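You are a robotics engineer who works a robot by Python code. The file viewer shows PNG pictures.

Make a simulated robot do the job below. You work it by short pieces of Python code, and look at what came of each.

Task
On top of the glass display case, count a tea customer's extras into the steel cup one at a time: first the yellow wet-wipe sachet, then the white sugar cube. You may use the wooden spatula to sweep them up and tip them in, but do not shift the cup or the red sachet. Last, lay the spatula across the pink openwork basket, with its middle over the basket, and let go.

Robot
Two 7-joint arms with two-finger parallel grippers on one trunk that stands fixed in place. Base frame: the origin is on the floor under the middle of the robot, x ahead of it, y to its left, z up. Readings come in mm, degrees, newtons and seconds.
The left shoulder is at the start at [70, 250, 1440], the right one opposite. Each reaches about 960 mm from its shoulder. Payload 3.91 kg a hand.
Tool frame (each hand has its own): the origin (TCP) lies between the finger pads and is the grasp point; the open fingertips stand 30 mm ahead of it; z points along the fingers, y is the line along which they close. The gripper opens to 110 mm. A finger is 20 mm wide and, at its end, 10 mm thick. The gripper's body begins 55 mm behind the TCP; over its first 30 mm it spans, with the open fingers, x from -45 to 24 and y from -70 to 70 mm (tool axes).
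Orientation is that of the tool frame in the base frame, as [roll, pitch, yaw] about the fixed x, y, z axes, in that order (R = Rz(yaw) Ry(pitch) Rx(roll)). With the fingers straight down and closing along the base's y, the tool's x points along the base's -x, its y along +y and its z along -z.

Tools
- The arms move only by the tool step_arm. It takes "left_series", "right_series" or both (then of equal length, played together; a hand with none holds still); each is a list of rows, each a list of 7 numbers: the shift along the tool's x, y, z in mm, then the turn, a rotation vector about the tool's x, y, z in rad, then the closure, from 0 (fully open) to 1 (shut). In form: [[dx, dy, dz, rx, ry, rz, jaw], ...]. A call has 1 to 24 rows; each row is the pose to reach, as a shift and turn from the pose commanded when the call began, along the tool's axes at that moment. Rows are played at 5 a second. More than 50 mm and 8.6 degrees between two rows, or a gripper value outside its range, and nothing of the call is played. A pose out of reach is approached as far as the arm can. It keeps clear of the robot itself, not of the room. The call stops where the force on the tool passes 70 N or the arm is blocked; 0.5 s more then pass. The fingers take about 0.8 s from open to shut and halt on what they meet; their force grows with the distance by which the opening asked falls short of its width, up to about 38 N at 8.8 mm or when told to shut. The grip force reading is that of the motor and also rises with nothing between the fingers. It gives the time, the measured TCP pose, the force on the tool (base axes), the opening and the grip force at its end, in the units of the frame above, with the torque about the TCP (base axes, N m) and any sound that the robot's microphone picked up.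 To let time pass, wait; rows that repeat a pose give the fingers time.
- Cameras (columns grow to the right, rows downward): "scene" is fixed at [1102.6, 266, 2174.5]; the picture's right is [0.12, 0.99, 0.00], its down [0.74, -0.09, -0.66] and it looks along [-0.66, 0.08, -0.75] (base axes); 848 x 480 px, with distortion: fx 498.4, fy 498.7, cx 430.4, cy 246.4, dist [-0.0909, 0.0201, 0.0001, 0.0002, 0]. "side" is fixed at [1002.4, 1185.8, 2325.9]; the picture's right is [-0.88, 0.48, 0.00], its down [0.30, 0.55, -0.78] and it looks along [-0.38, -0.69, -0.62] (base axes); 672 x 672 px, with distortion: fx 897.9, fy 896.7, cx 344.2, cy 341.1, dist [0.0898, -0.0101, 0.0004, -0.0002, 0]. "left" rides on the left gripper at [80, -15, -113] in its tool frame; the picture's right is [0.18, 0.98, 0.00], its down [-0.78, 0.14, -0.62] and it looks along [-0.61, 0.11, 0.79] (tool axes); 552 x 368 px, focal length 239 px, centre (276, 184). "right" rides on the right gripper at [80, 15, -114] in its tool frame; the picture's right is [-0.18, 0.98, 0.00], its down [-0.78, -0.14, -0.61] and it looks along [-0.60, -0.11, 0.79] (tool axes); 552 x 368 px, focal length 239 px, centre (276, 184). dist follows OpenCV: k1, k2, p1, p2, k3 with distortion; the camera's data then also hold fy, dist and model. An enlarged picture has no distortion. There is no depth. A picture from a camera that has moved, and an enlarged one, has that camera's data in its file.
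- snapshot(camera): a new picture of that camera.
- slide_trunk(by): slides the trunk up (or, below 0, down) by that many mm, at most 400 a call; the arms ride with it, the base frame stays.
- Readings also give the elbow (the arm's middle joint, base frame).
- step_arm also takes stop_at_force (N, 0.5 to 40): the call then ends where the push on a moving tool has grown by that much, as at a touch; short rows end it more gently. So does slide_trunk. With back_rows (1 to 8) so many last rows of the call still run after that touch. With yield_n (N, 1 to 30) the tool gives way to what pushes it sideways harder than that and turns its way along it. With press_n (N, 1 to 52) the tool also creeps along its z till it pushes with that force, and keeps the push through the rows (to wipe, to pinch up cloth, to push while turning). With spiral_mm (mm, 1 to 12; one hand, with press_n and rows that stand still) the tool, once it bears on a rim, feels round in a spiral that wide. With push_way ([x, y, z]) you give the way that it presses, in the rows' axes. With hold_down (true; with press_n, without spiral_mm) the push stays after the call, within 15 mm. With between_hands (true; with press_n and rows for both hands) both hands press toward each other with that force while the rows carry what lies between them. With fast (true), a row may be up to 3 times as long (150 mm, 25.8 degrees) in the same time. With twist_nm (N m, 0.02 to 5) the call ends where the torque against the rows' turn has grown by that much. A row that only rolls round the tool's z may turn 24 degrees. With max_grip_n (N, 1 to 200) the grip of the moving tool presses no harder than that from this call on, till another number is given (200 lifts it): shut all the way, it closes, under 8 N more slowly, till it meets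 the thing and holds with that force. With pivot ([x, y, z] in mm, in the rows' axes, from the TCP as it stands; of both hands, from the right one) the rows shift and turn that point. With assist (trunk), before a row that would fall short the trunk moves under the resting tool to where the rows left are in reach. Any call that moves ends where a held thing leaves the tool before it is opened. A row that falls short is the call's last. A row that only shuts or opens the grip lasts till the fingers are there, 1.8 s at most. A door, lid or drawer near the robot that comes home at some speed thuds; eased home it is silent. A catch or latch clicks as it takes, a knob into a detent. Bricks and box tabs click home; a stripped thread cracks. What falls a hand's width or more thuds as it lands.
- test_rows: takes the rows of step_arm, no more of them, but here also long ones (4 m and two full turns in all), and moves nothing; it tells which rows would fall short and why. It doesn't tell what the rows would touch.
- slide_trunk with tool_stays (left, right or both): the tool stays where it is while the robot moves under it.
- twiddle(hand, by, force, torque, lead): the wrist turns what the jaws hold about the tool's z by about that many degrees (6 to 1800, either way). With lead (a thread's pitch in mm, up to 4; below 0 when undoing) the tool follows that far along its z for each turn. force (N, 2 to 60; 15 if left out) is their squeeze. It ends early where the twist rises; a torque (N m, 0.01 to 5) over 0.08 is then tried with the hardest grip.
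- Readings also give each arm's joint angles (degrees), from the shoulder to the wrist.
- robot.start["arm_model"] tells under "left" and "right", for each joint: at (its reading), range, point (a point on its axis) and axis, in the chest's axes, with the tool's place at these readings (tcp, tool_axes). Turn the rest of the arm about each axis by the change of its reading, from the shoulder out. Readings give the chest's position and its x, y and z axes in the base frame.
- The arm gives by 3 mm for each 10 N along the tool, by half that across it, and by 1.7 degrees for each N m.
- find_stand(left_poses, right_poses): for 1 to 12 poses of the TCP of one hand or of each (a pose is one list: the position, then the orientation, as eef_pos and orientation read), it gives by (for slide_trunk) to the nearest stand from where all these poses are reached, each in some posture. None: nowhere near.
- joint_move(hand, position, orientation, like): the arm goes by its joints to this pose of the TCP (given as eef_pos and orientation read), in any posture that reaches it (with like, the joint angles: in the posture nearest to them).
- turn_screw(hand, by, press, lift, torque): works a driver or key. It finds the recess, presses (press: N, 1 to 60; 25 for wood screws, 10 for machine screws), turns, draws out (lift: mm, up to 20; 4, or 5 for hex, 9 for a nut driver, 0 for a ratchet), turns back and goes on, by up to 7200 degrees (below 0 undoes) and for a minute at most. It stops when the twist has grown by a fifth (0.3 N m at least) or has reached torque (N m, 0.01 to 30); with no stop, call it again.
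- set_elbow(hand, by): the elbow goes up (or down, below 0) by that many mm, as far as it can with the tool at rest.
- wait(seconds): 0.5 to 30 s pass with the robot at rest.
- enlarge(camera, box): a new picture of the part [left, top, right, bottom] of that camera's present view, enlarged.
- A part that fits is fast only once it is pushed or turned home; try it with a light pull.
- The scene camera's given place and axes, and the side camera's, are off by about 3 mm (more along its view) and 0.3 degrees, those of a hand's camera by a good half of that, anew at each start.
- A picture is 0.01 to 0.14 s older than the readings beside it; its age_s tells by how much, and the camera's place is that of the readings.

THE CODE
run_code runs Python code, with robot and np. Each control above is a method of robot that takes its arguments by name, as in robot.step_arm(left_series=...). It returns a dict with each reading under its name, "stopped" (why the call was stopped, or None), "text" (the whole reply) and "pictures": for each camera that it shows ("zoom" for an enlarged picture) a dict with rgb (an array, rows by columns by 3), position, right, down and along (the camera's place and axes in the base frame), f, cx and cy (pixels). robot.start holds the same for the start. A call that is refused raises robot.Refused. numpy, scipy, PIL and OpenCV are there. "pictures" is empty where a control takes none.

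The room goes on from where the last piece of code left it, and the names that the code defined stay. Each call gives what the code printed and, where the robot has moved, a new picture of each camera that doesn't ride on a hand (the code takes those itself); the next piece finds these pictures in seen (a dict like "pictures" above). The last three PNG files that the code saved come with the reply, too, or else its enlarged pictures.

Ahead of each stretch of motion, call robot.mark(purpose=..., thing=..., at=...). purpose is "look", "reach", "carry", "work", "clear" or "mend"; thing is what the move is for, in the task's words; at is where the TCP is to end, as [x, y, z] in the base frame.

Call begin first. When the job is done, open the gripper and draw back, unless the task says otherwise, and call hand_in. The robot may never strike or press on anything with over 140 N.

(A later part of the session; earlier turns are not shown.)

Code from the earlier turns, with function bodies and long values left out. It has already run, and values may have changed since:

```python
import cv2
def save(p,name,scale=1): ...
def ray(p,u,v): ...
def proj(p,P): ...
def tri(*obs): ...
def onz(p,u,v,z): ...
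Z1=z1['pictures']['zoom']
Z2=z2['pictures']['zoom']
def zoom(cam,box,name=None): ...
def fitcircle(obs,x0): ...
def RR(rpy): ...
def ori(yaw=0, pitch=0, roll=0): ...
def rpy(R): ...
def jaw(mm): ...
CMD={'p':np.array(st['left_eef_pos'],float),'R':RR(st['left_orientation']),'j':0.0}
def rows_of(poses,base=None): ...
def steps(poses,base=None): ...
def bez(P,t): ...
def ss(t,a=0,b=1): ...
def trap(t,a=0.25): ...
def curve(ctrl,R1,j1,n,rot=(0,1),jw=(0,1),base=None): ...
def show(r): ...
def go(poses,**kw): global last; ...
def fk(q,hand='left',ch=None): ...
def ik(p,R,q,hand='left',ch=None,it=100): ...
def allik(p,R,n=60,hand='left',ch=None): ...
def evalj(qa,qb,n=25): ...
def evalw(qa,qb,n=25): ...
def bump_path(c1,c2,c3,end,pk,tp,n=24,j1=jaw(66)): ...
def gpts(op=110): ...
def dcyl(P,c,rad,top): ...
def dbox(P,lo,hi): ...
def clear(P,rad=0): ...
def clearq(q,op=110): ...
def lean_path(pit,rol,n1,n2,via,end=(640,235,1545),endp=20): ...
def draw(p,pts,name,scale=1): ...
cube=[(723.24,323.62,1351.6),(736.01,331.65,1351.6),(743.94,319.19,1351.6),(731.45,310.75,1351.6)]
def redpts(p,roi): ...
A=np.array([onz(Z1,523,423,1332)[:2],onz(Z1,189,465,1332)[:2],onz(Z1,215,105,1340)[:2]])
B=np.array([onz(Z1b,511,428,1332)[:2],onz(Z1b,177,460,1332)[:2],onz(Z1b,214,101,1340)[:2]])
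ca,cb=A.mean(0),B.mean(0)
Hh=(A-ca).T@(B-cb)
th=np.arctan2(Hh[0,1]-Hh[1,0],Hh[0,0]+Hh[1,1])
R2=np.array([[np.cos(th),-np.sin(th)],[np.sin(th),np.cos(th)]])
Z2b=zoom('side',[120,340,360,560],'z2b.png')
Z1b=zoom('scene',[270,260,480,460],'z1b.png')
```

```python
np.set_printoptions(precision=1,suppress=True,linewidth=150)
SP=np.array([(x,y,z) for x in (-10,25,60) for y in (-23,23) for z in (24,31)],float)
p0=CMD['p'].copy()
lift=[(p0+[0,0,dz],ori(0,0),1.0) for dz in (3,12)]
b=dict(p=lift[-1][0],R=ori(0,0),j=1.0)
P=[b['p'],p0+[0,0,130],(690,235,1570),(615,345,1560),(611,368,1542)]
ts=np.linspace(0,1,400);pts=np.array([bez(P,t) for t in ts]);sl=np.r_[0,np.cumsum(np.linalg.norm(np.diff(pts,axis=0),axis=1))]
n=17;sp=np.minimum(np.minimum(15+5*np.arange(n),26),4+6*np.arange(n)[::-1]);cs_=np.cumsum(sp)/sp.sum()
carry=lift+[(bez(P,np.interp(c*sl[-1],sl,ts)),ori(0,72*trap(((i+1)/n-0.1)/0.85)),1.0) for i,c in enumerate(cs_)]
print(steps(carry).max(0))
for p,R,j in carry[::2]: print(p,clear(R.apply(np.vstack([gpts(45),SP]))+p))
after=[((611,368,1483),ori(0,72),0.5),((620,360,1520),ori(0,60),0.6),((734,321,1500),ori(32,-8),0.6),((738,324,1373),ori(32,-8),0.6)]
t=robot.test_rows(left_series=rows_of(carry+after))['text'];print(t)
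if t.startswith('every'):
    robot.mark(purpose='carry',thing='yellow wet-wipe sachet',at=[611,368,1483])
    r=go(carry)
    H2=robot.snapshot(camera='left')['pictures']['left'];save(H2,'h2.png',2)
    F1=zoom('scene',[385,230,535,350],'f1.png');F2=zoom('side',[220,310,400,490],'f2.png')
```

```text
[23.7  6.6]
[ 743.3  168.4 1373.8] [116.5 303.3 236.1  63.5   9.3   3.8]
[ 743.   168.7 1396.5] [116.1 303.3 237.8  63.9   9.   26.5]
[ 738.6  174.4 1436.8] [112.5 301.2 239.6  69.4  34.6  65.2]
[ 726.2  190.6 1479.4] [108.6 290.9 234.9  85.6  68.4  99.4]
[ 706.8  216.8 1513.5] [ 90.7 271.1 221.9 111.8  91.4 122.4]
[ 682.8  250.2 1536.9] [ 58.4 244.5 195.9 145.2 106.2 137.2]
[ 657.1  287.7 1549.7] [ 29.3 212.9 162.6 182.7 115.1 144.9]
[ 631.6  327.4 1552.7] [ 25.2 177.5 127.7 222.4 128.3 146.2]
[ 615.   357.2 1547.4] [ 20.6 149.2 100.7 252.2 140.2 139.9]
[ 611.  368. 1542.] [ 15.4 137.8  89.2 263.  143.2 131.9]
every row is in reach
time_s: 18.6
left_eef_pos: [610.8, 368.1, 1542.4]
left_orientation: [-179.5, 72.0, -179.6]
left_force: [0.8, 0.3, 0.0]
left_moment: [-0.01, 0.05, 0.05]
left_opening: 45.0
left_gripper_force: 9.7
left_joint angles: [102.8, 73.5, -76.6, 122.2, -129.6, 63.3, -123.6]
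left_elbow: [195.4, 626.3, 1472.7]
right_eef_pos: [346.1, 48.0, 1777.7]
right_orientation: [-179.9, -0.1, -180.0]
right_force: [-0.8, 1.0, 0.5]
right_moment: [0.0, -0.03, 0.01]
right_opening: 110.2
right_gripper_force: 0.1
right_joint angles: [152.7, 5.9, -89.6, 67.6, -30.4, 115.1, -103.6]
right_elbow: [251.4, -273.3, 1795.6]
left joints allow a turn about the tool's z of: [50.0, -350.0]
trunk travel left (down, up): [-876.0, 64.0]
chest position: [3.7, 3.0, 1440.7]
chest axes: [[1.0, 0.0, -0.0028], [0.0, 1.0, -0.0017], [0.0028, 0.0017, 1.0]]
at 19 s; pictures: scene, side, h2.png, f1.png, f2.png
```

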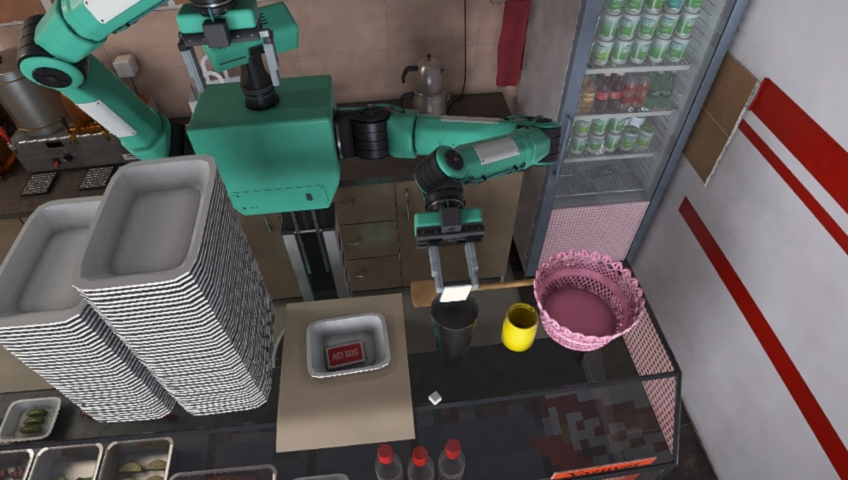

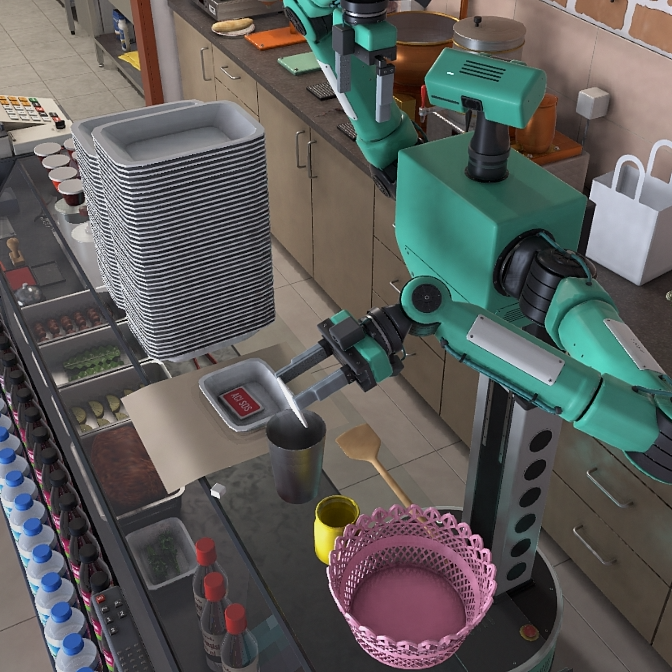

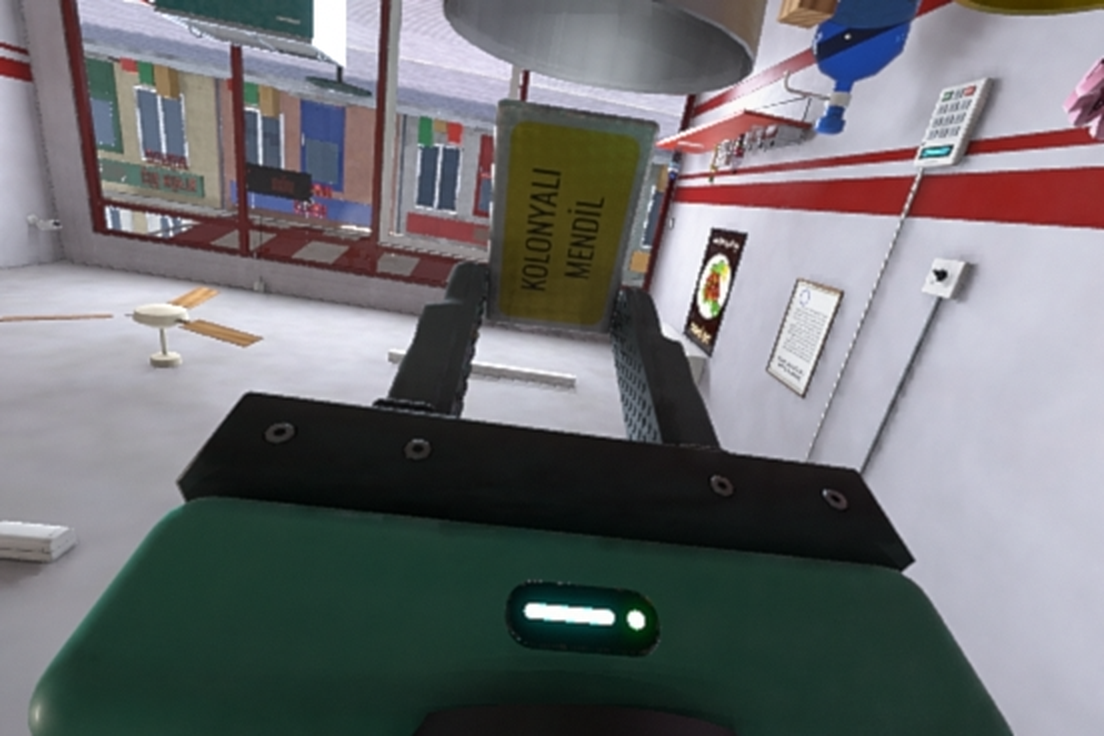

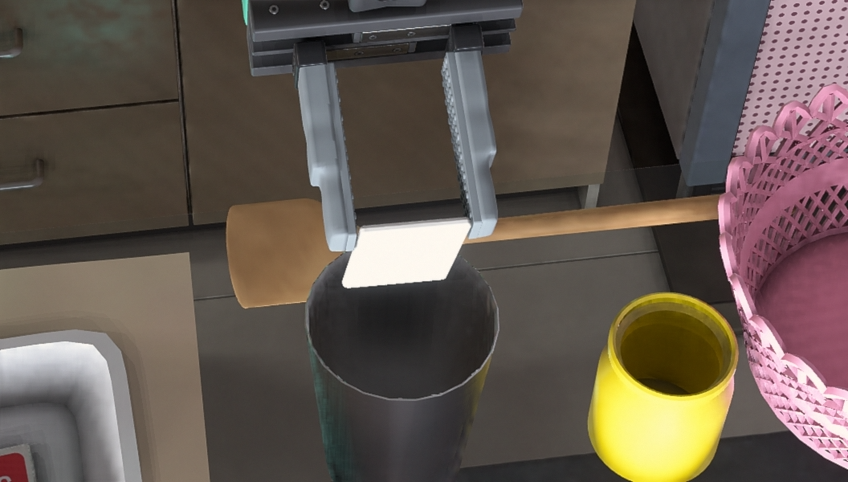

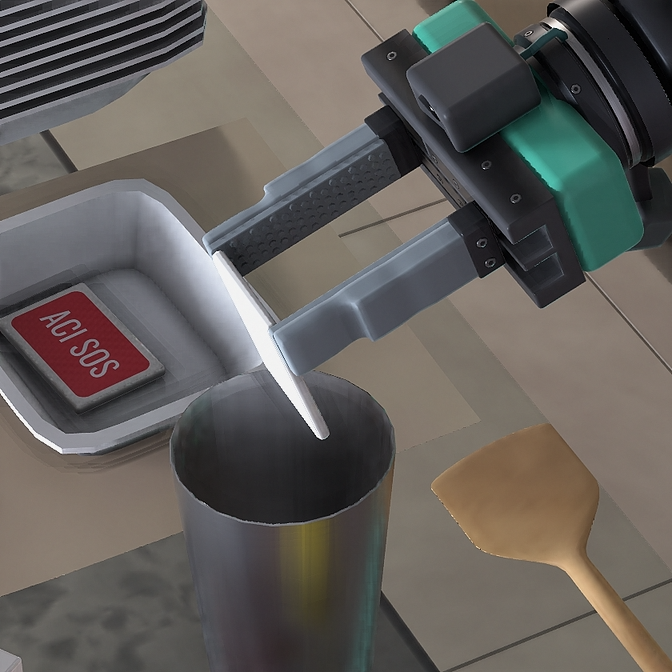

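```python
print(tri((F1,446,278),(F2,323,438),(H2,657/2,122/2)))
print(tri((F1,343,287),(H2,498/2,101/2)))
print(tri((F1,470,222),(F2,271,331)),tri((F1,361,228),(F2,215,253)))
print(fitcircle([(F1,[(306,315),(498,318),(403,400),(335,375),(470,376)]),(F2,[(170,445),(395,445),(285,524),(200,497),(365,500),(340,377)]),(H2,[(444/2,15/2),(754/2,62/2),(660/2,93/2),(550/2,76/2),(480/2,50/2)])],[628,368,1458,40]))
Z2c=zoom('side',[120,340,360,560]);print(redpts(Z2c,(265,150,410,260)))
Z1c=zoom('scene',[270,260,480,460]);print(redpts(Z1,(305,190,405,260)),redpts(Z1c,(305,190,405,260)))
```

```text
(array([ 621.9,  387.6, 1477.1]), [0.6, 1.3, 0.9])
(array([ 622.9,  343.1, 1480.5]), [0.5, 0.5])
(array([ 640.6,  390.5, 1539.5]), [1.4, 1.4]) (array([ 641. ,  346.8, 1542.8]), [1.7, 1.7])
(array([ 629.5,  368.6, 1462.5,   41.7]), array([ 0.7, -1.7, -0.6,  0.1, -2.2, -0.7,  0.4,  2.4, -0.3,  3.2, -2.6,  0.3, -0.9, -0.9,  0.7,  1.9]))
((629.8079833984375, 163.8885040283203), (35.90483856201172, 61.15312576293945), 7.186057090759277)
((627.3601684570312, 164.01904296875), (35.45436477661133, 61.285213470458984), 8.247881889343262) ((626.6277465820312, 165.0377197265625), (35.57255172729492, 61.18947982788086), 7.378348350524902)
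at 19 s; pictures: 141_zoom.png, 142_zoom.png
```

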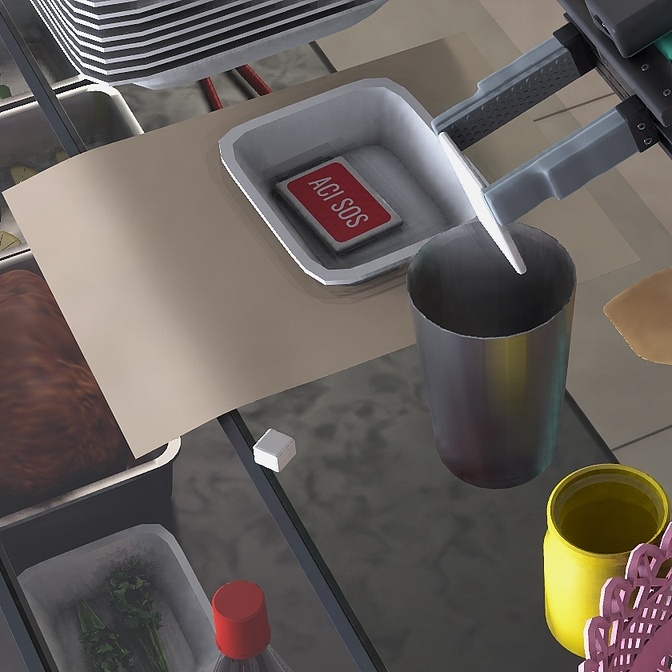

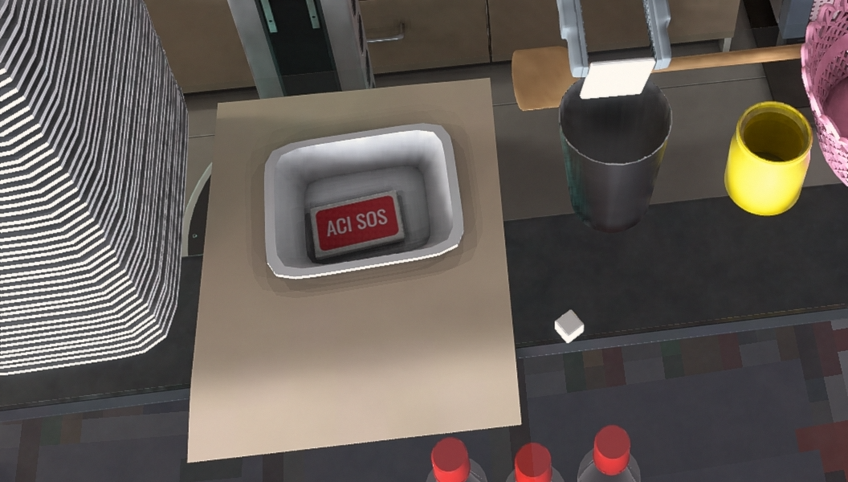

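```python
robot.mark(purpose='carry',thing='yellow wet-wipe sachet',at=[611,370,1486])
pl=[((611,368+2*min(1,f*2),1542-56*f),ori(0,72),1.0) for f in (0.1,0.32,0.58,0.8,0.94,1.0)]
r=go(pl)
if r['stopped'] is None and np.linalg.norm(np.array(r['left_eef_pos'])-[611,370,1486])<4:
    robot.mark(purpose='clear',thing='yellow wet-wipe sachet',at=[611,370,1486])
    r=go([(CMD['p'].copy(),ori(0,72),jaw(58))])
F1=zoom('scene',[400,270,520,365],'f1.png');F2=zoom('side',[230,370,370,510],'f2.png')
```

```text
time_s: 20.3
left_eef_pos: [612.0, 369.7, 1486.8]
left_orientation: [-179.5, 72.0, -179.5]
left_force: [-0.3, -0.3, -0.4]
left_moment: [0.02, -0.04, -0.01]
left_opening: 45.0
left_gripper_force: 10.6
left_joint angles: [98.4, 76.0, -80.7, 125.2, -137.5, 58.8, -118.1]
left_elbow: [183.4, 630.6, 1460.9]
right_eef_pos: [345.9, 48.0, 1777.7]
right_orientation: [-179.9, -0.1, -180.0]
right_force: [-0.1, -0.3, 0.6]
right_moment: [-0.02, 0.0, 0.0]
right_opening: 110.2
right_gripper_force: 0.0
right_joint angles: [152.7, 6.0, -89.6, 67.8, -30.4, 115.0, -103.6]
right_elbow: [252.9, -272.3, 1794.5]
left joints allow a turn about the tool's z of: [60.0, -300.0]
trunk travel left (down, up): [-876.0, 64.0]
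chest position: [4.1, 2.8, 1441.8]
chest axes: [[1.0, 0.0, -0.0027], [0.0, 1.0, -0.0017], [0.0027, 0.0017, 1.0]]
time_s: 21.0
left_eef_pos: [611.9, 370.1, 1487.0]
left_orientation: [-179.3, 71.8, -179.3]
left_force: [-0.1, 0.2, 0.1]
left_mean force: [0.09, -0.12, 0.25]
left_moment: [0.0, 0.01, 0.01]
left_opening: 58.0
left_gripper_force: 0.0
left_joint angles: [98.4, 76.1, -80.6, 125.2, -137.3, 58.8, -118.2]
left_elbow: [184.8, 633.2, 1462.8]
right_eef_pos: [345.9, 48.0, 1777.8]
right_orientation: [-179.9, -0.1, -180.0]
right_force: [0.6, -0.1, -0.2]
right_mean force: [0.2, -0.07, -0.1]
right_moment: [0.0, -0.02, 0.01]
right_opening: 110.2
right_gripper_force: 0.2
right_joint angles: [152.7, 6.0, -89.6, 67.8, -30.4, 115.0, -103.6]
right_elbow: [252.9, -272.3, 1794.5]
left joints allow a turn about the tool's z of: [60.0, -300.0]
trunk travel left (down, up): [-876.0, 64.0]
chest position: [4.1, 2.8, 1441.8]
chest axes: [[1.0, 0.0, -0.0027], [0.0, 1.0, -0.0017], [0.0027, 0.0017, 1.0]]
at 21 s; pictures: scene, side, f1.png, f2.png
```

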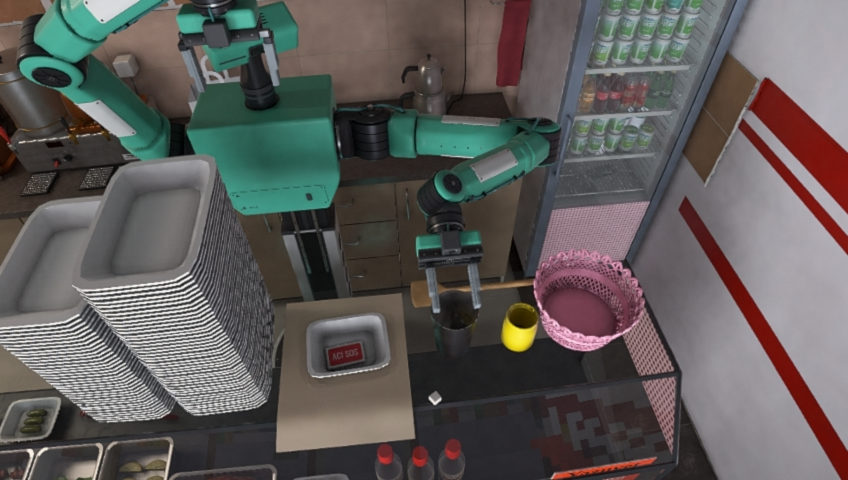

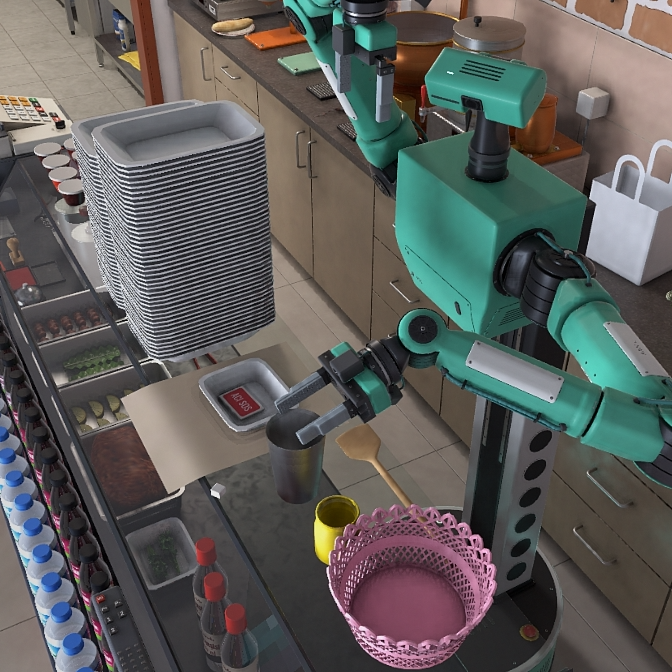

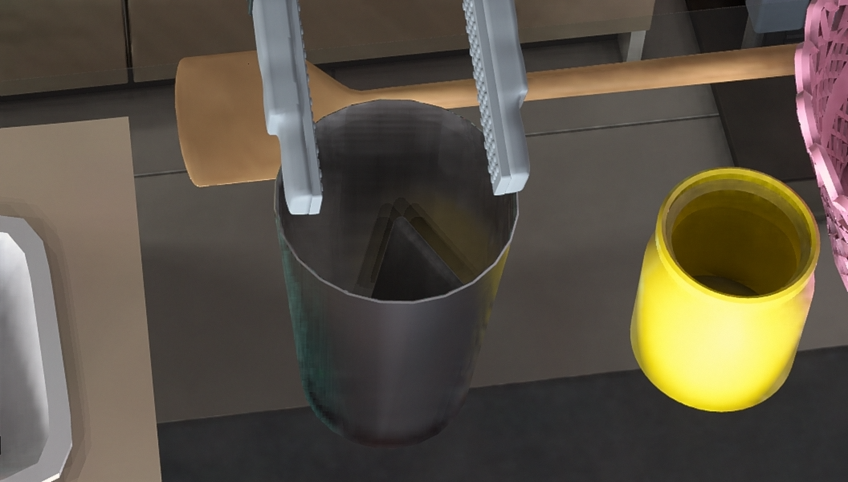

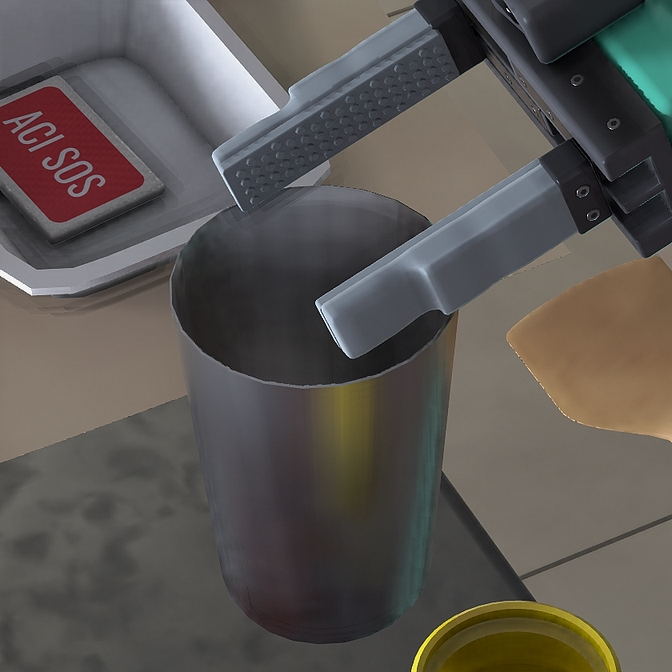

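```python
for z in (1390,1400,1410,1420,1430):
    P=onz(F1,402,215,z);print(z,P,round(np.hypot(P[0]-628,P[1]-368),1))
RC=ori(32.3,-10)
def arc(ctrl,a0,a1,j1,n,rot=(0,0.9),jw=(0.2,0.9)):
    c=curve(ctrl,ori(*a1),j1,n,jw=jw);out=[]
    for i,(p,R,j) in enumerate(c):
        s=trap(((i+1)/n-rot[0])/(rot[1]-rot[0]),0.2)
        out.append((p,ori(*(np.array(a0)+(np.array(a1)-np.array(a0))*s)),j))
    return out
pa=arc([(620,368,1545),(750,325,1570),(741,325,1470),(737.4,323.6,1405)],(0,72),(32.3,-10),jaw(36),18,rot=(0.03,0.85))
print(steps(pa).max(0))
for p,R,j in pa: print(p,clear(R.apply(gpts(110*(1-j)))+p)[[0,4,5]])
print(clear(RC.apply(gpts(36))+[737.4,323.6,1373.6]))
print(robot.test_rows(left_series=rows_of(pa+[((737.4,323.6,1373.6),RC,0.7)]))['text'])
for seed in ([90,20,-60,50,-100,114,-140],[100,20,-85,50,-85,105,-140],[110,20,-105,50,-70,100,-140]):
    q,ok=ik((737.4,323.6,1373.6),RC,seed);print(q,ok,fk(q)[2][3],clearq(q,36))
```

```text
1390 [ 588.6  378.7 1390. ] 40.8
1400 [ 595.1  377.2 1400. ] 34.2
1410 [ 601.7  375.8 1410. ] 27.5
1420 [ 608.2  374.4 1420. ] 20.8
1430 [ 614.8  372.9 1430. ] 14.1
[18.6  7.5]
[ 611.4  369.9 1488. ] [  9.1 116.3  78.4]
[ 613.1  369.4 1494. ] [ 14.1 119.6  89.2]
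[ 617.8  368.  1503.1] [ 21.3 126.2 108.5]
[ 627.1  365.1 1513.7] [ 29.4 136.3 134.4]
[ 641.5  360.4 1523.6] [ 37.  148.2 158. ]
[ 658.2  354.9 1529.8] [ 41.3 150.  162.3]
[ 675.7  349.  1531.8] [ 43.1 149.5 162.9]
[ 693.1  343.  1529. ] [ 43.2 146.8 159.1]
[ 708.9  337.4 1521.1] [ 42.3 141.4 150.6]
[ 721.5  332.6 1508.3] [ 41.8 133.1 137.7]
[ 730.3  329.2 1492.3] [ 43.3 122.6 122. ]
[ 735.5  326.8 1474.6] [ 45.  111.2 105.1]
[ 738.   325.3 1456.2] [ 45.9 100.   86.6]
[ 738.7  324.4 1438.1] [40.6 90.3 68. ]
[ 738.4  324.  1423.6] [29.3 84.1 53.3]
[ 737.9  323.8 1413.3] [22.3 80.9 43. ]
[ 737.5  323.6 1407.1] [19.4 79.6 36.8]
[ 737.4  323.6 1405. ] [18.8 79.3 34.7]
[ 18.5 156.6  98.3 208.2  79.    3.3]
every row is in reach
[  89.6   30.   -64.9   51.3  -97.9  115.  -126.1] True [ 425.4  434.2 1446.4] [-19.9  77.5  52.6 208.2  79.    3.3]
[  97.6   31.9  -84.8   51.3  -82.4  107.3 -126.1] True [ 416.7  444.2 1489. ] [  4.3  86.5  68.6 208.2  79.    3.3]
[ 106.5   31.2 -106.1   51.3  -66.6   99.4 -128.3] True [ 409.2  440.3 1535.2] [ 18.5 109.3  91.6 208.2  79.    3.3]
at 21 s; pictures: scene, side
```

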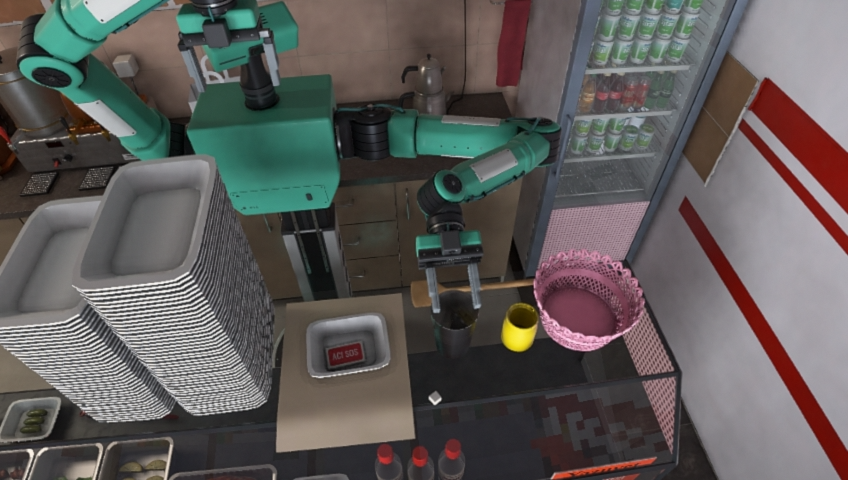

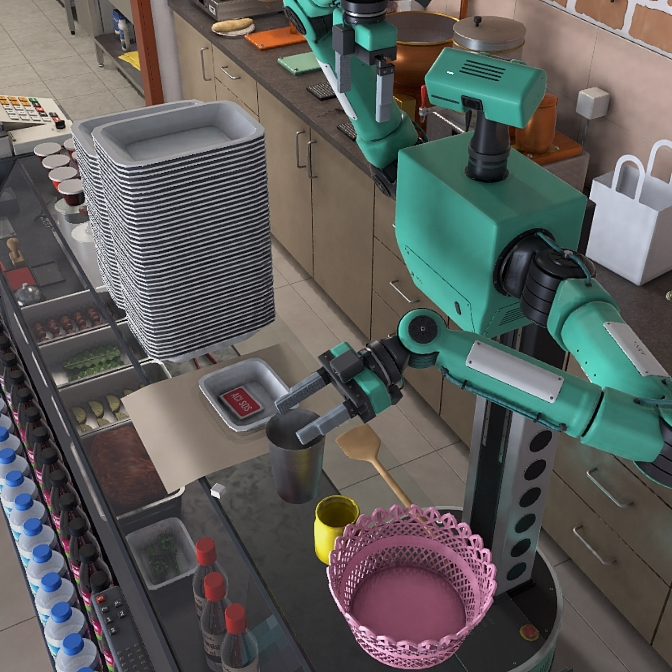

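```python
pa=arc([(620,368,1545),(750,325,1570),(741,325,1470),(737.4,323.6,1412)],(0,72),(32.3,-10),jaw(36),17,rot=(0.03,0.88))
print(steps(pa).max(0))
t=robot.test_rows(left_series=rows_of(pa))['text'];print(t)
if t.startswith('every'):
    robot.mark(purpose='reach',thing='white sugar cube',at=[737,324,1374])
    r=go(pa)
    q=np.array(r['left_joint angles']);print(clearq(q,36),fk(q)[0])
    H3=robot.snapshot(camera='left')['pictures']['left'];save(H3,'h3.png',2)
    F1=zoom('scene',[370,270,550,430],'f1.png');F2=zoom('side',[140,290,380,530],'f2.png')
```

```text
[19.2  7.6]
every row is in reach
time_s: 24.9
left_eef_pos: [738.2, 323.9, 1411.6]
left_orientation: [-180.0, -10.0, -147.7]
left_force: [0.3, -0.9, -0.4]
left_moment: [0.0, -0.01, 0.02]
left_opening: 36.4
left_gripper_force: 0.1
left_joint angles: [102.0, 31.3, -87.1, 50.1, -79.6, 109.2, -125.9]
left_elbow: [413.0, 439.2, 1516.4]
right_eef_pos: [346.3, 47.8, 1777.7]
right_orientation: [-179.9, -0.1, -180.0]
right_force: [-0.5, -0.1, -0.5]
right_moment: [0.01, -0.01, 0.01]
right_opening: 110.2
right_gripper_force: 0.2
right_joint angles: [152.8, 5.9, -89.5, 67.9, -30.3, 114.9, -103.3]
right_elbow: [255.6, -273.9, 1796.1]
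left joints allow a turn about the tool's z of: [40.0, -300.0]
trunk travel left (down, up): [-876.0, 64.0]
chest position: [5.5, 1.6, 1441.1]
chest axes: [[1.0, 0.0, -0.004], [0.0, 1.0, -0.0011], [0.004, 0.0011, 1.0]]
[ 19.1 106.9  98.4 207.3  77.3  44.8] [ 733.4  322.6 1415.2]
at 25 s; pictures: scene, side, h3.png, f1.png, f2.png
```

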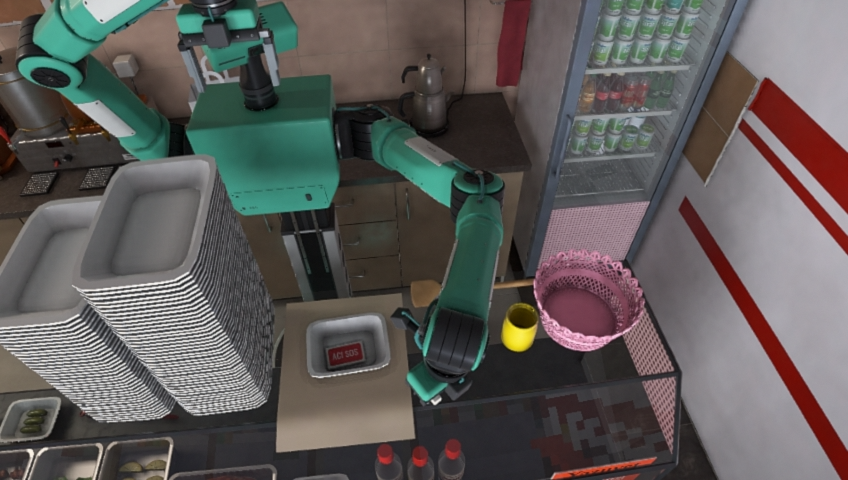

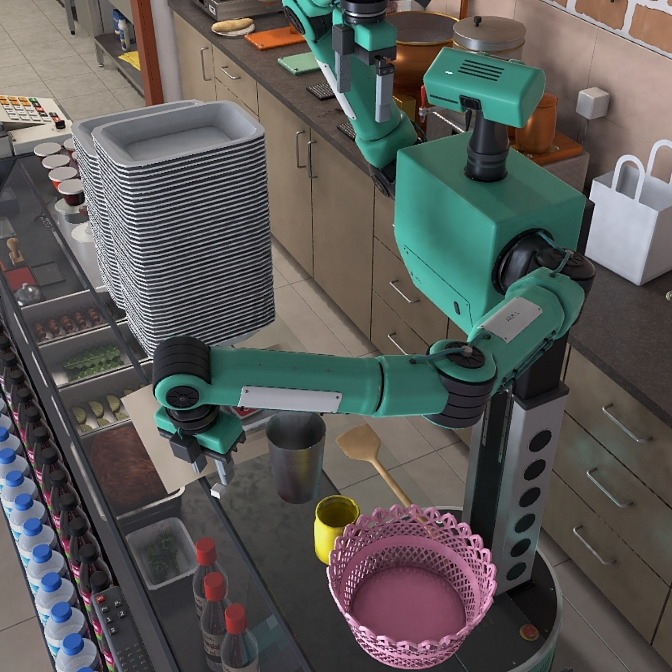

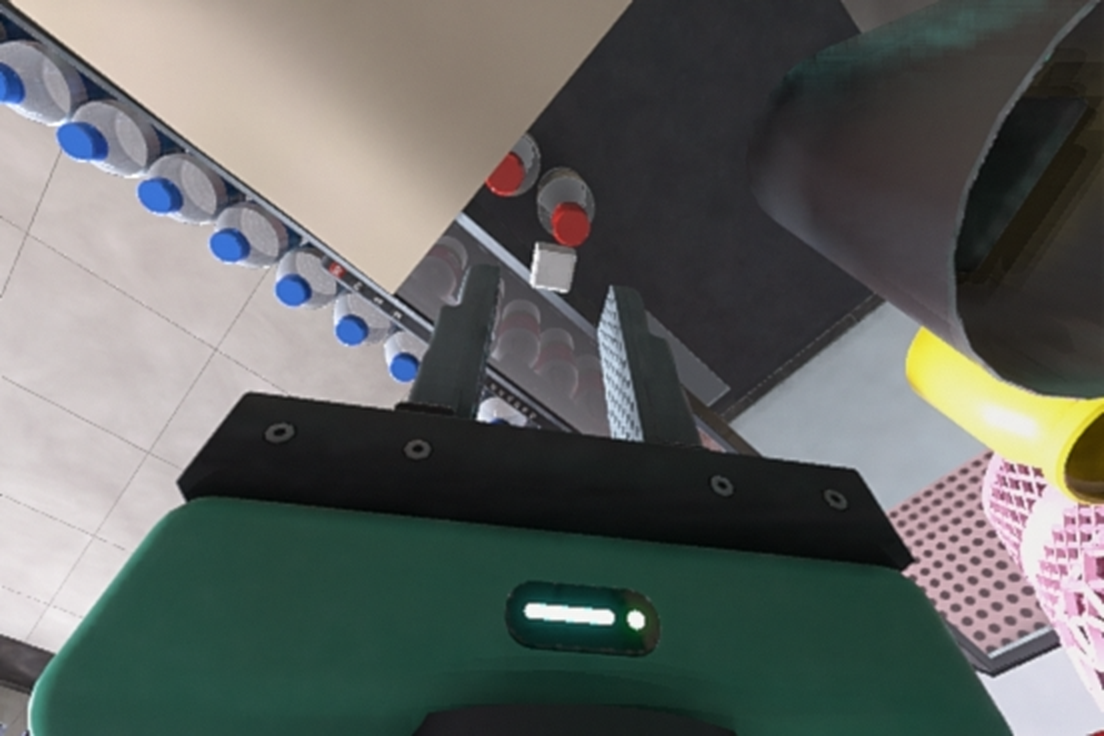

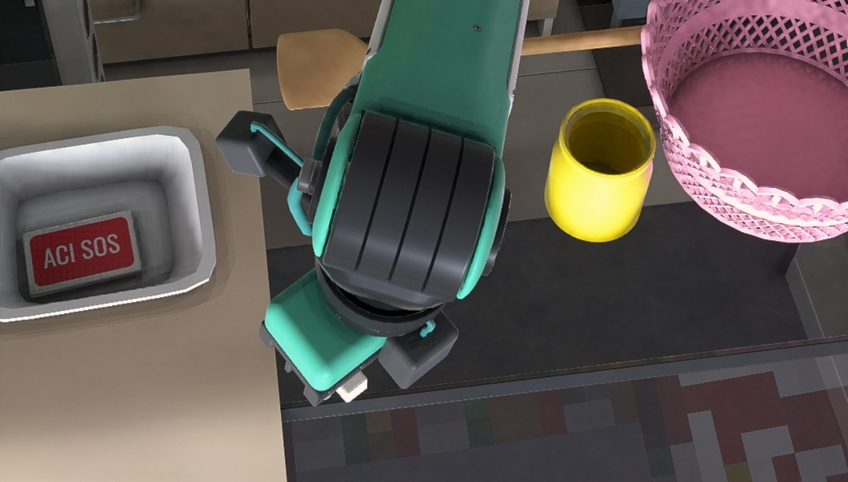

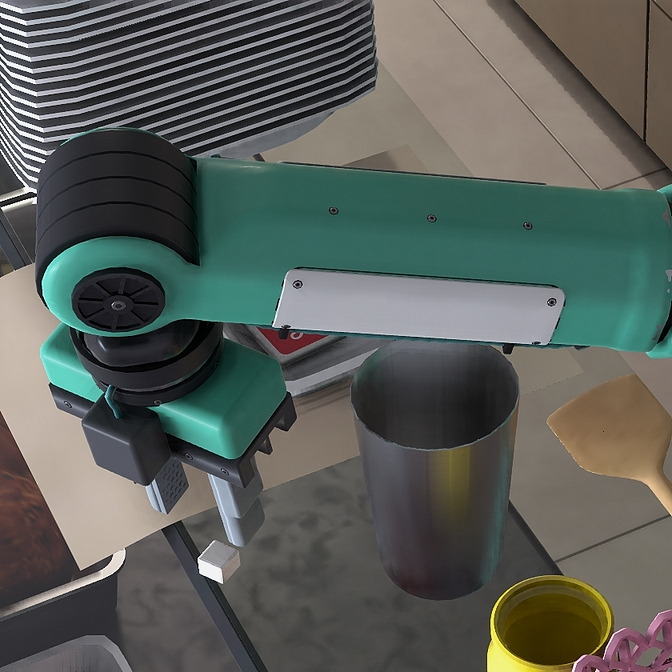

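```python
G1=zoom('left',[230,105,322,166],'g1.png')
Tn=np.array(last['left_eef_pos']);Rn=RR(last['left_orientation'])
tips=[Tn+Rn.apply([x,sg*(18.2+d),30]) for x in (-10,10) for sg in (-1,1) for d in (0,10)]
a=draw(G1,tips+cube+[(c[0],c[1],1340.5) for c in cube],'g1.png',2)
q2,ok=ik((737.4,323.6,1373.6),RC,last['left_joint angles']);print(q2,fk(q2)[2][3],clearq(q2,36))
```

```text
[  98.8   31.9  -87.7   51.3  -80.3  106.2 -126.2] [ 415.6  444.5 1495.3] [  7.8  88.9  71.5 208.2  78.9   3.3]
at 25 s; pictures: g1.png
```

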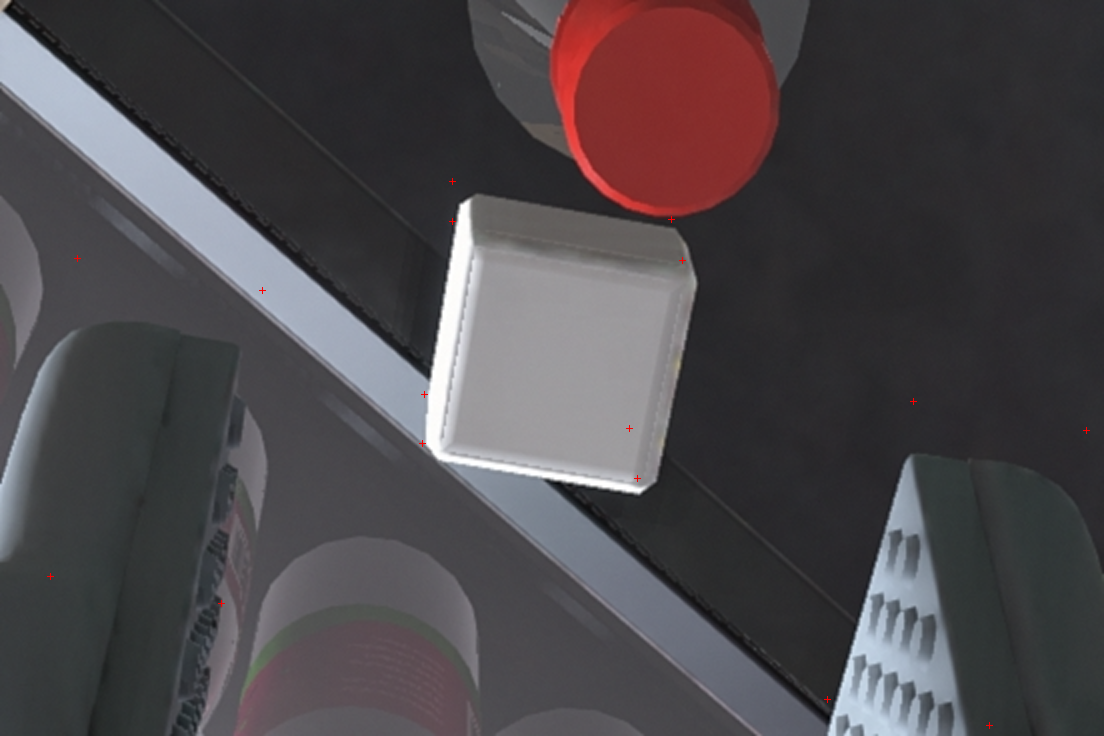

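```python
robot.mark(purpose='reach',thing='white sugar cube',at=[737.2,324.3,1373.6])
pl=[((737.4-0.2*f,323.6+0.7*f,1412-38.4*f),RC,jaw(36-6*f)) for f in (0.13,0.26,0.39,0.52,0.65,0.78,0.89,0.96,1.0)]
r=go(pl,stop_at_force=3)
if r['stopped'] is None:
    r=go([(CMD['p'].copy(),RC,1.0)],max_grip_n=8)
G1=zoom('left',[215,105,345,191],'g1.png');F2=zoom('side',[170,400,340,520],'f2.png')
```

```text
time_s: 27.0
left_eef_pos: [737.9, 325.0, 1372.1]
left_orientation: [179.8, -10.0, -147.4]
left_force: [-0.3, 0.0, -0.3]
left_moment: [0.01, -0.01, 0.0]
left_opening: 29.4
left_gripper_force: 0.1
left_joint angles: [99.0, 32.8, -87.4, 53.2, -80.4, 106.3, -125.0]
left_elbow: [413.4, 448.0, 1495.8]
right_eef_pos: [346.0, 48.3, 1777.7]
right_orientation: [-179.9, -0.1, -180.0]
right_force: [-0.8, -0.2, 0.1]
right_moment: [0.01, 0.03, 0.02]
right_opening: 110.2
right_gripper_force: 0.1
right_joint angles: [152.8, 5.9, -89.5, 67.9, -30.3, 114.9, -103.3]
right_elbow: [255.6, -273.9, 1796.1]
left joints allow a turn about the tool's z of: [40.0, -300.0]
trunk travel left (down, up): [-876.0, 64.0]
chest position: [5.3, 1.9, 1441.1]
chest axes: [[1.0, 0.0, -0.0039], [0.0, 1.0, -0.0013], [0.0039, 0.0013, 1.0]]
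time_s: 28.5
left_eef_pos: [738.0, 325.2, 1372.2]
left_orientation: [-179.9, -10.1, -147.6]
left_force: [0.1, -0.2, 1.0]
left_mean force: [-0.09, 0.19, 0.14]
left_moment: [-0.03, 0.0, 0.01]
left_opening: 15.5
left_gripper_force: 13.9
left_joint angles: [98.9, 32.8, -87.3, 53.1, -80.2, 106.2, -125.1]
left_elbow: [413.4, 446.9, 1497.8]
right_eef_pos: [345.8, 48.1, 1777.8]
right_orientation: [-179.9, -0.1, -180.0]
right_force: [-0.4, 0.8, 0.2]
right_mean force: [0.0, 0.26, -0.16]
right_moment: [0.01, 0.03, 0.03]
right_opening: 110.2
right_gripper_force: 0.0
right_joint angles: [152.8, 5.9, -89.5, 67.9, -30.3, 114.9, -103.3]
right_elbow: [255.6, -273.9, 1796.1]
left joints allow a turn about the tool's z of: [40.0, -300.0]
trunk travel left (down, up): [-876.0, 64.0]
chest position: [5.1, 1.8, 1441.1]
chest axes: [[1.0, 0.0, -0.0038], [0.0, 1.0, -0.0012], [0.0038, 0.0012, 1.0]]
at 28 s; pictures: scene, side, g1.png, f2.png
```

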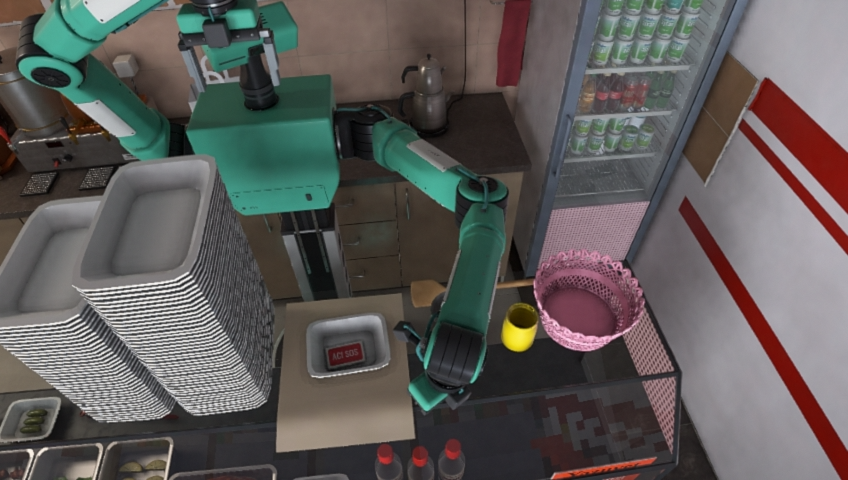

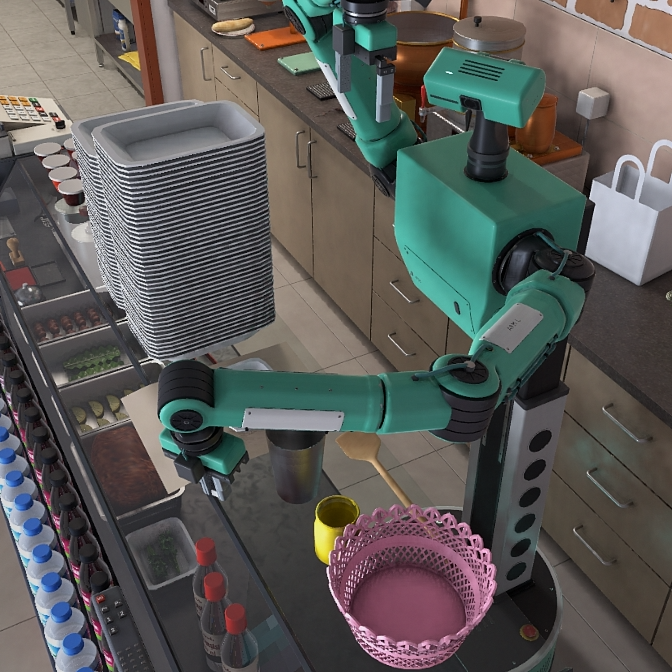

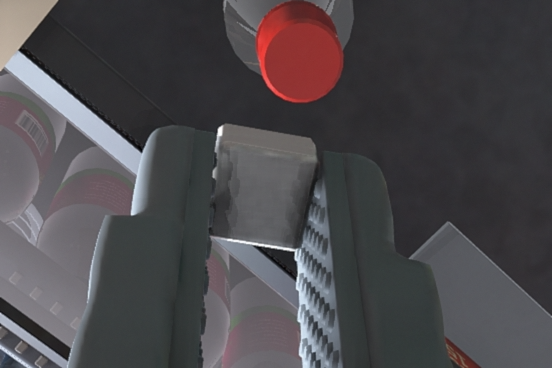

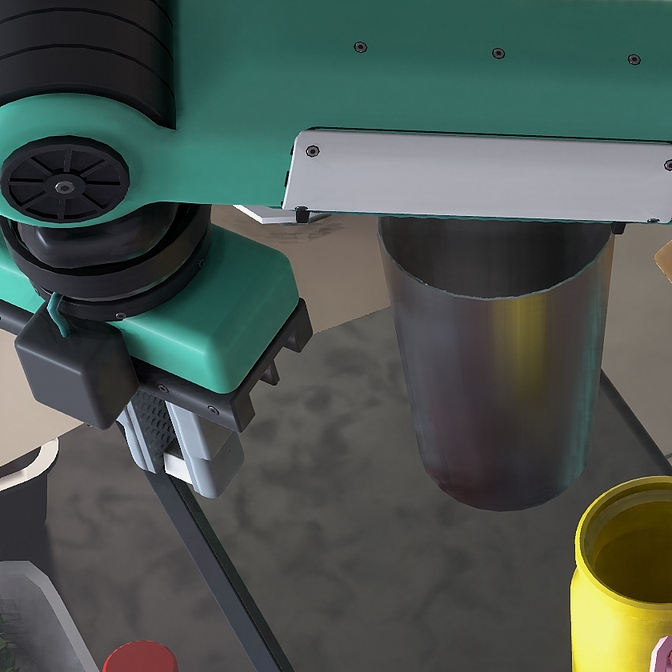

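```python
pa=arc([(738,324.5,1470),(735,326,1545),(660,355,1535),(628,368,1508)],(32.3,-10),(60,0),1.0,14,rot=(0.3,0.97),jw=(0,1))
print(steps(pa).max(0))
cl=np.array([clear(R.apply(gpts(16))+p)[0] for p,R,j in pa]);print(cl)
t=robot.test_rows(left_series=rows_of(pa+[((628,368,1450),ori(60,0),1.0),((628,368,1510),ori(60,0),1.0),((503,450,1500),ori(90,0),1.0),((503,450,1372),ori(90,0),1.0),((503,450,1500),ori(90,0),1.0),((601,620,1470),ori(90,0),1.0)]))['text'];print(t)
if t.startswith('every') and cl.min()>14:
    robot.mark(purpose='carry',thing='white sugar cube',at=[628,368,1452])
    r=go(pa)
    H4=robot.snapshot(camera='left')['pictures']['left'];save(H4,'h4.png',2)
    G1=zoom('left',[170,50,390,197],'g1.png');F2=zoom('side',[220,340,380,500],'f2.png')
```

```text
[22.8  3.9]
[18.4 18.5 18.5 29.3 48.4 45.5 38.4 33.3 33.6 34.5 30.9 24.9 19.9 18. ]
every row is in reach
time_s: 31.1
left_eef_pos: [682.8, 345.0, 1522.1]
left_orientation: [179.8, -4.4, -131.6]
left_force: [-0.5, -0.7, 0.3]
left_moment: [0.02, 0.02, 0.01]
left_opening: 0.0
left_gripper_force: 20.1
left_joint angles: [118.5, 38.1, -99.0, 61.8, -70.1, 109.3, -105.9]
left_elbow: [358.0, 485.2, 1593.5]
right_eef_pos: [349.1, 45.6, 1778.1]
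right_orientation: [-180.0, -0.2, 180.0]
right_force: [0.6, 0.4, 0.5]
right_moment: [0.05, 0.06, 0.0]
right_opening: 110.2
right_gripper_force: 0.1
right_joint angles: [152.6, 6.1, -89.6, 67.9, -30.5, 115.0, -103.5]
right_elbow: [254.8, -272.6, 1797.8]
left joints allow a turn about the tool's z of: [60.0, -290.0]
trunk travel left (down, up): [-876.0, 64.0]
chest position: [6.2, 0.9, 1441.1]
chest axes: [[1.0, 0.0003, -0.0048], [-0.0003, 1.0, -0.0005], [0.0048, 0.0005, 1.0]]
stopped in row 11 (left hand): the held thing left the tool; the commanded pose is now the measured one
at 31 s; pictures: scene, side, h4.png, g1.png, f2.png
```

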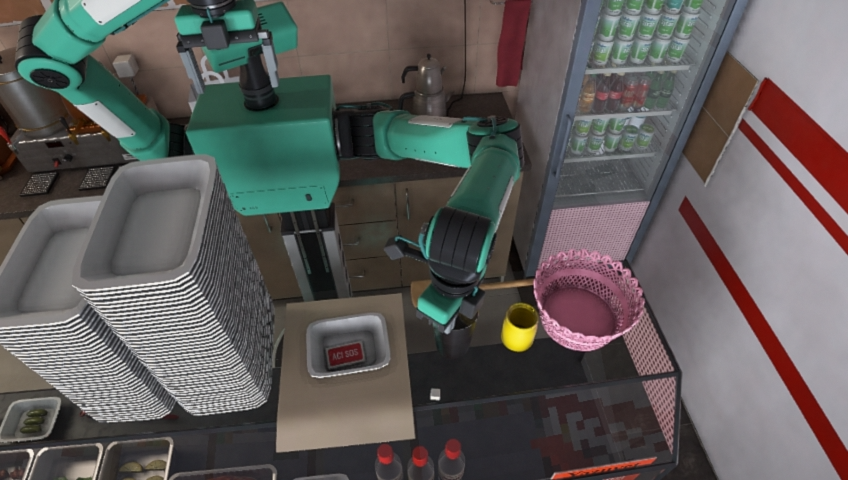

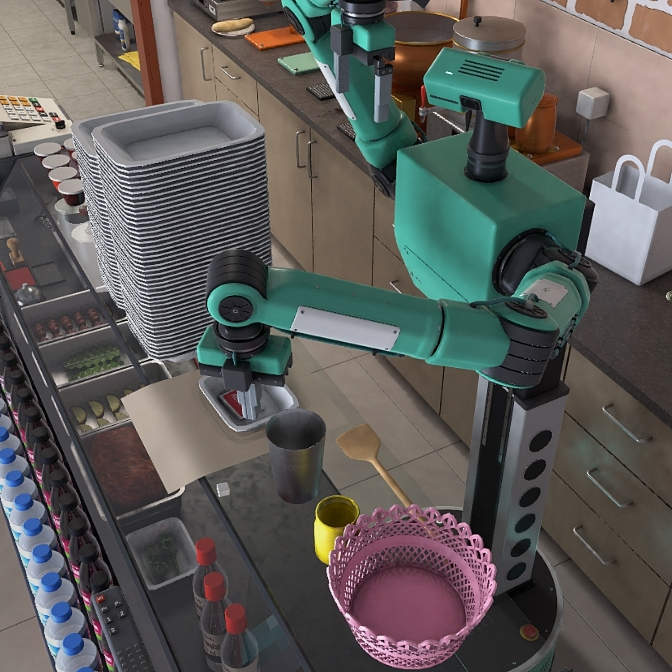

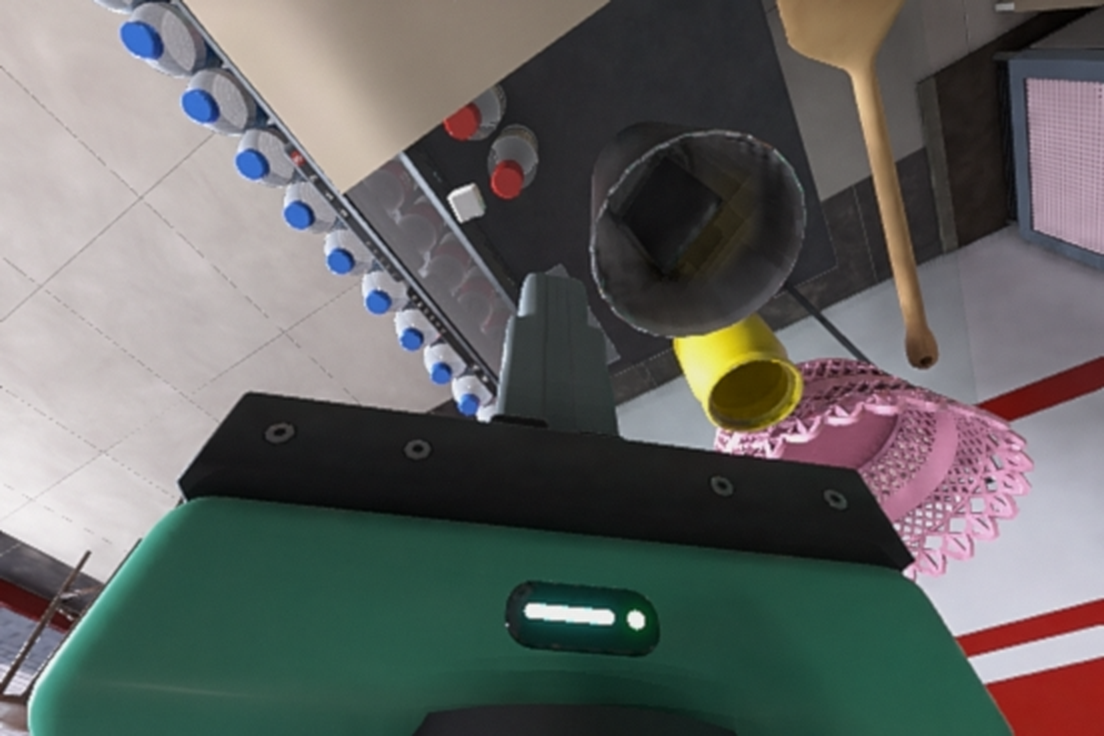

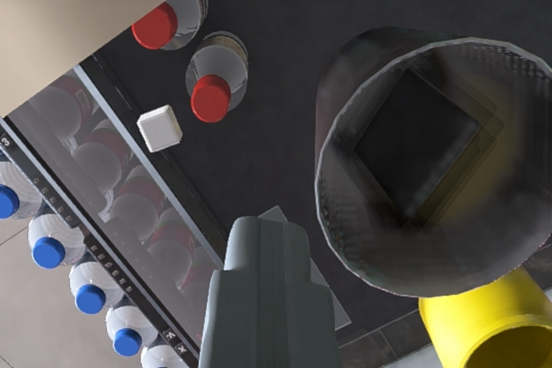

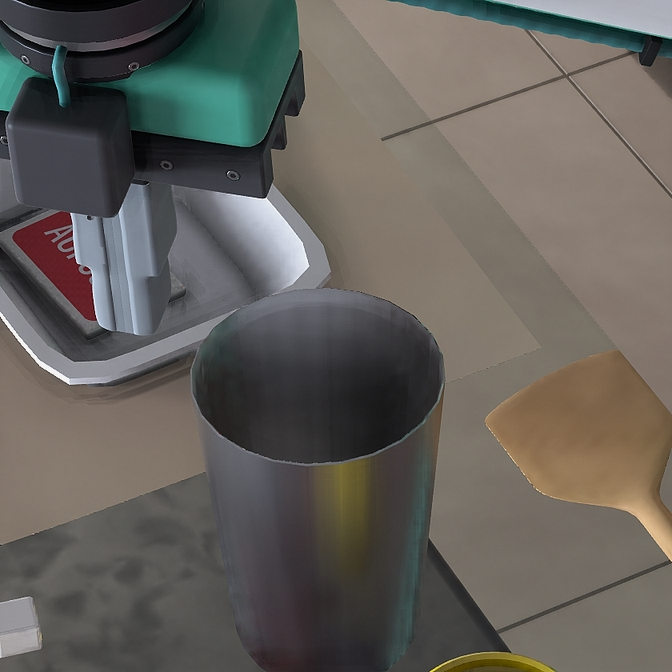

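```python
A1n=zoom('scene',[395,370,475,416],'a1.png');A2n=zoom('side',[190,455,260,525],'a2.png');A3n=zoom('left',[200,78,272,126],'a3.png')
SPH4=zoom('left',[330,0,552,200])
print(last.keys())
```

```text
dict_keys(['stopped', 'text', 'time_s', 'left_eef_pos', 'left_orientation', 'left_force', 'left_moment', 'left_opening', 'left_gripper_force', 'left_joint angles', 'left_elbow', 'right_eef_pos', 'right_orientation', 'right_force', 'right_moment', 'right_opening', 'right_gripper_force', 'right_joint angles', 'right_elbow', "left joints allow a turn about the tool's z of", 'trunk travel left (down, up)', 'chest position', 'chest axes', 'stopped in row 11 (left hand)', 'pictures'])
at 31 s; pictures: a1.png, a2.png, a3.png
```

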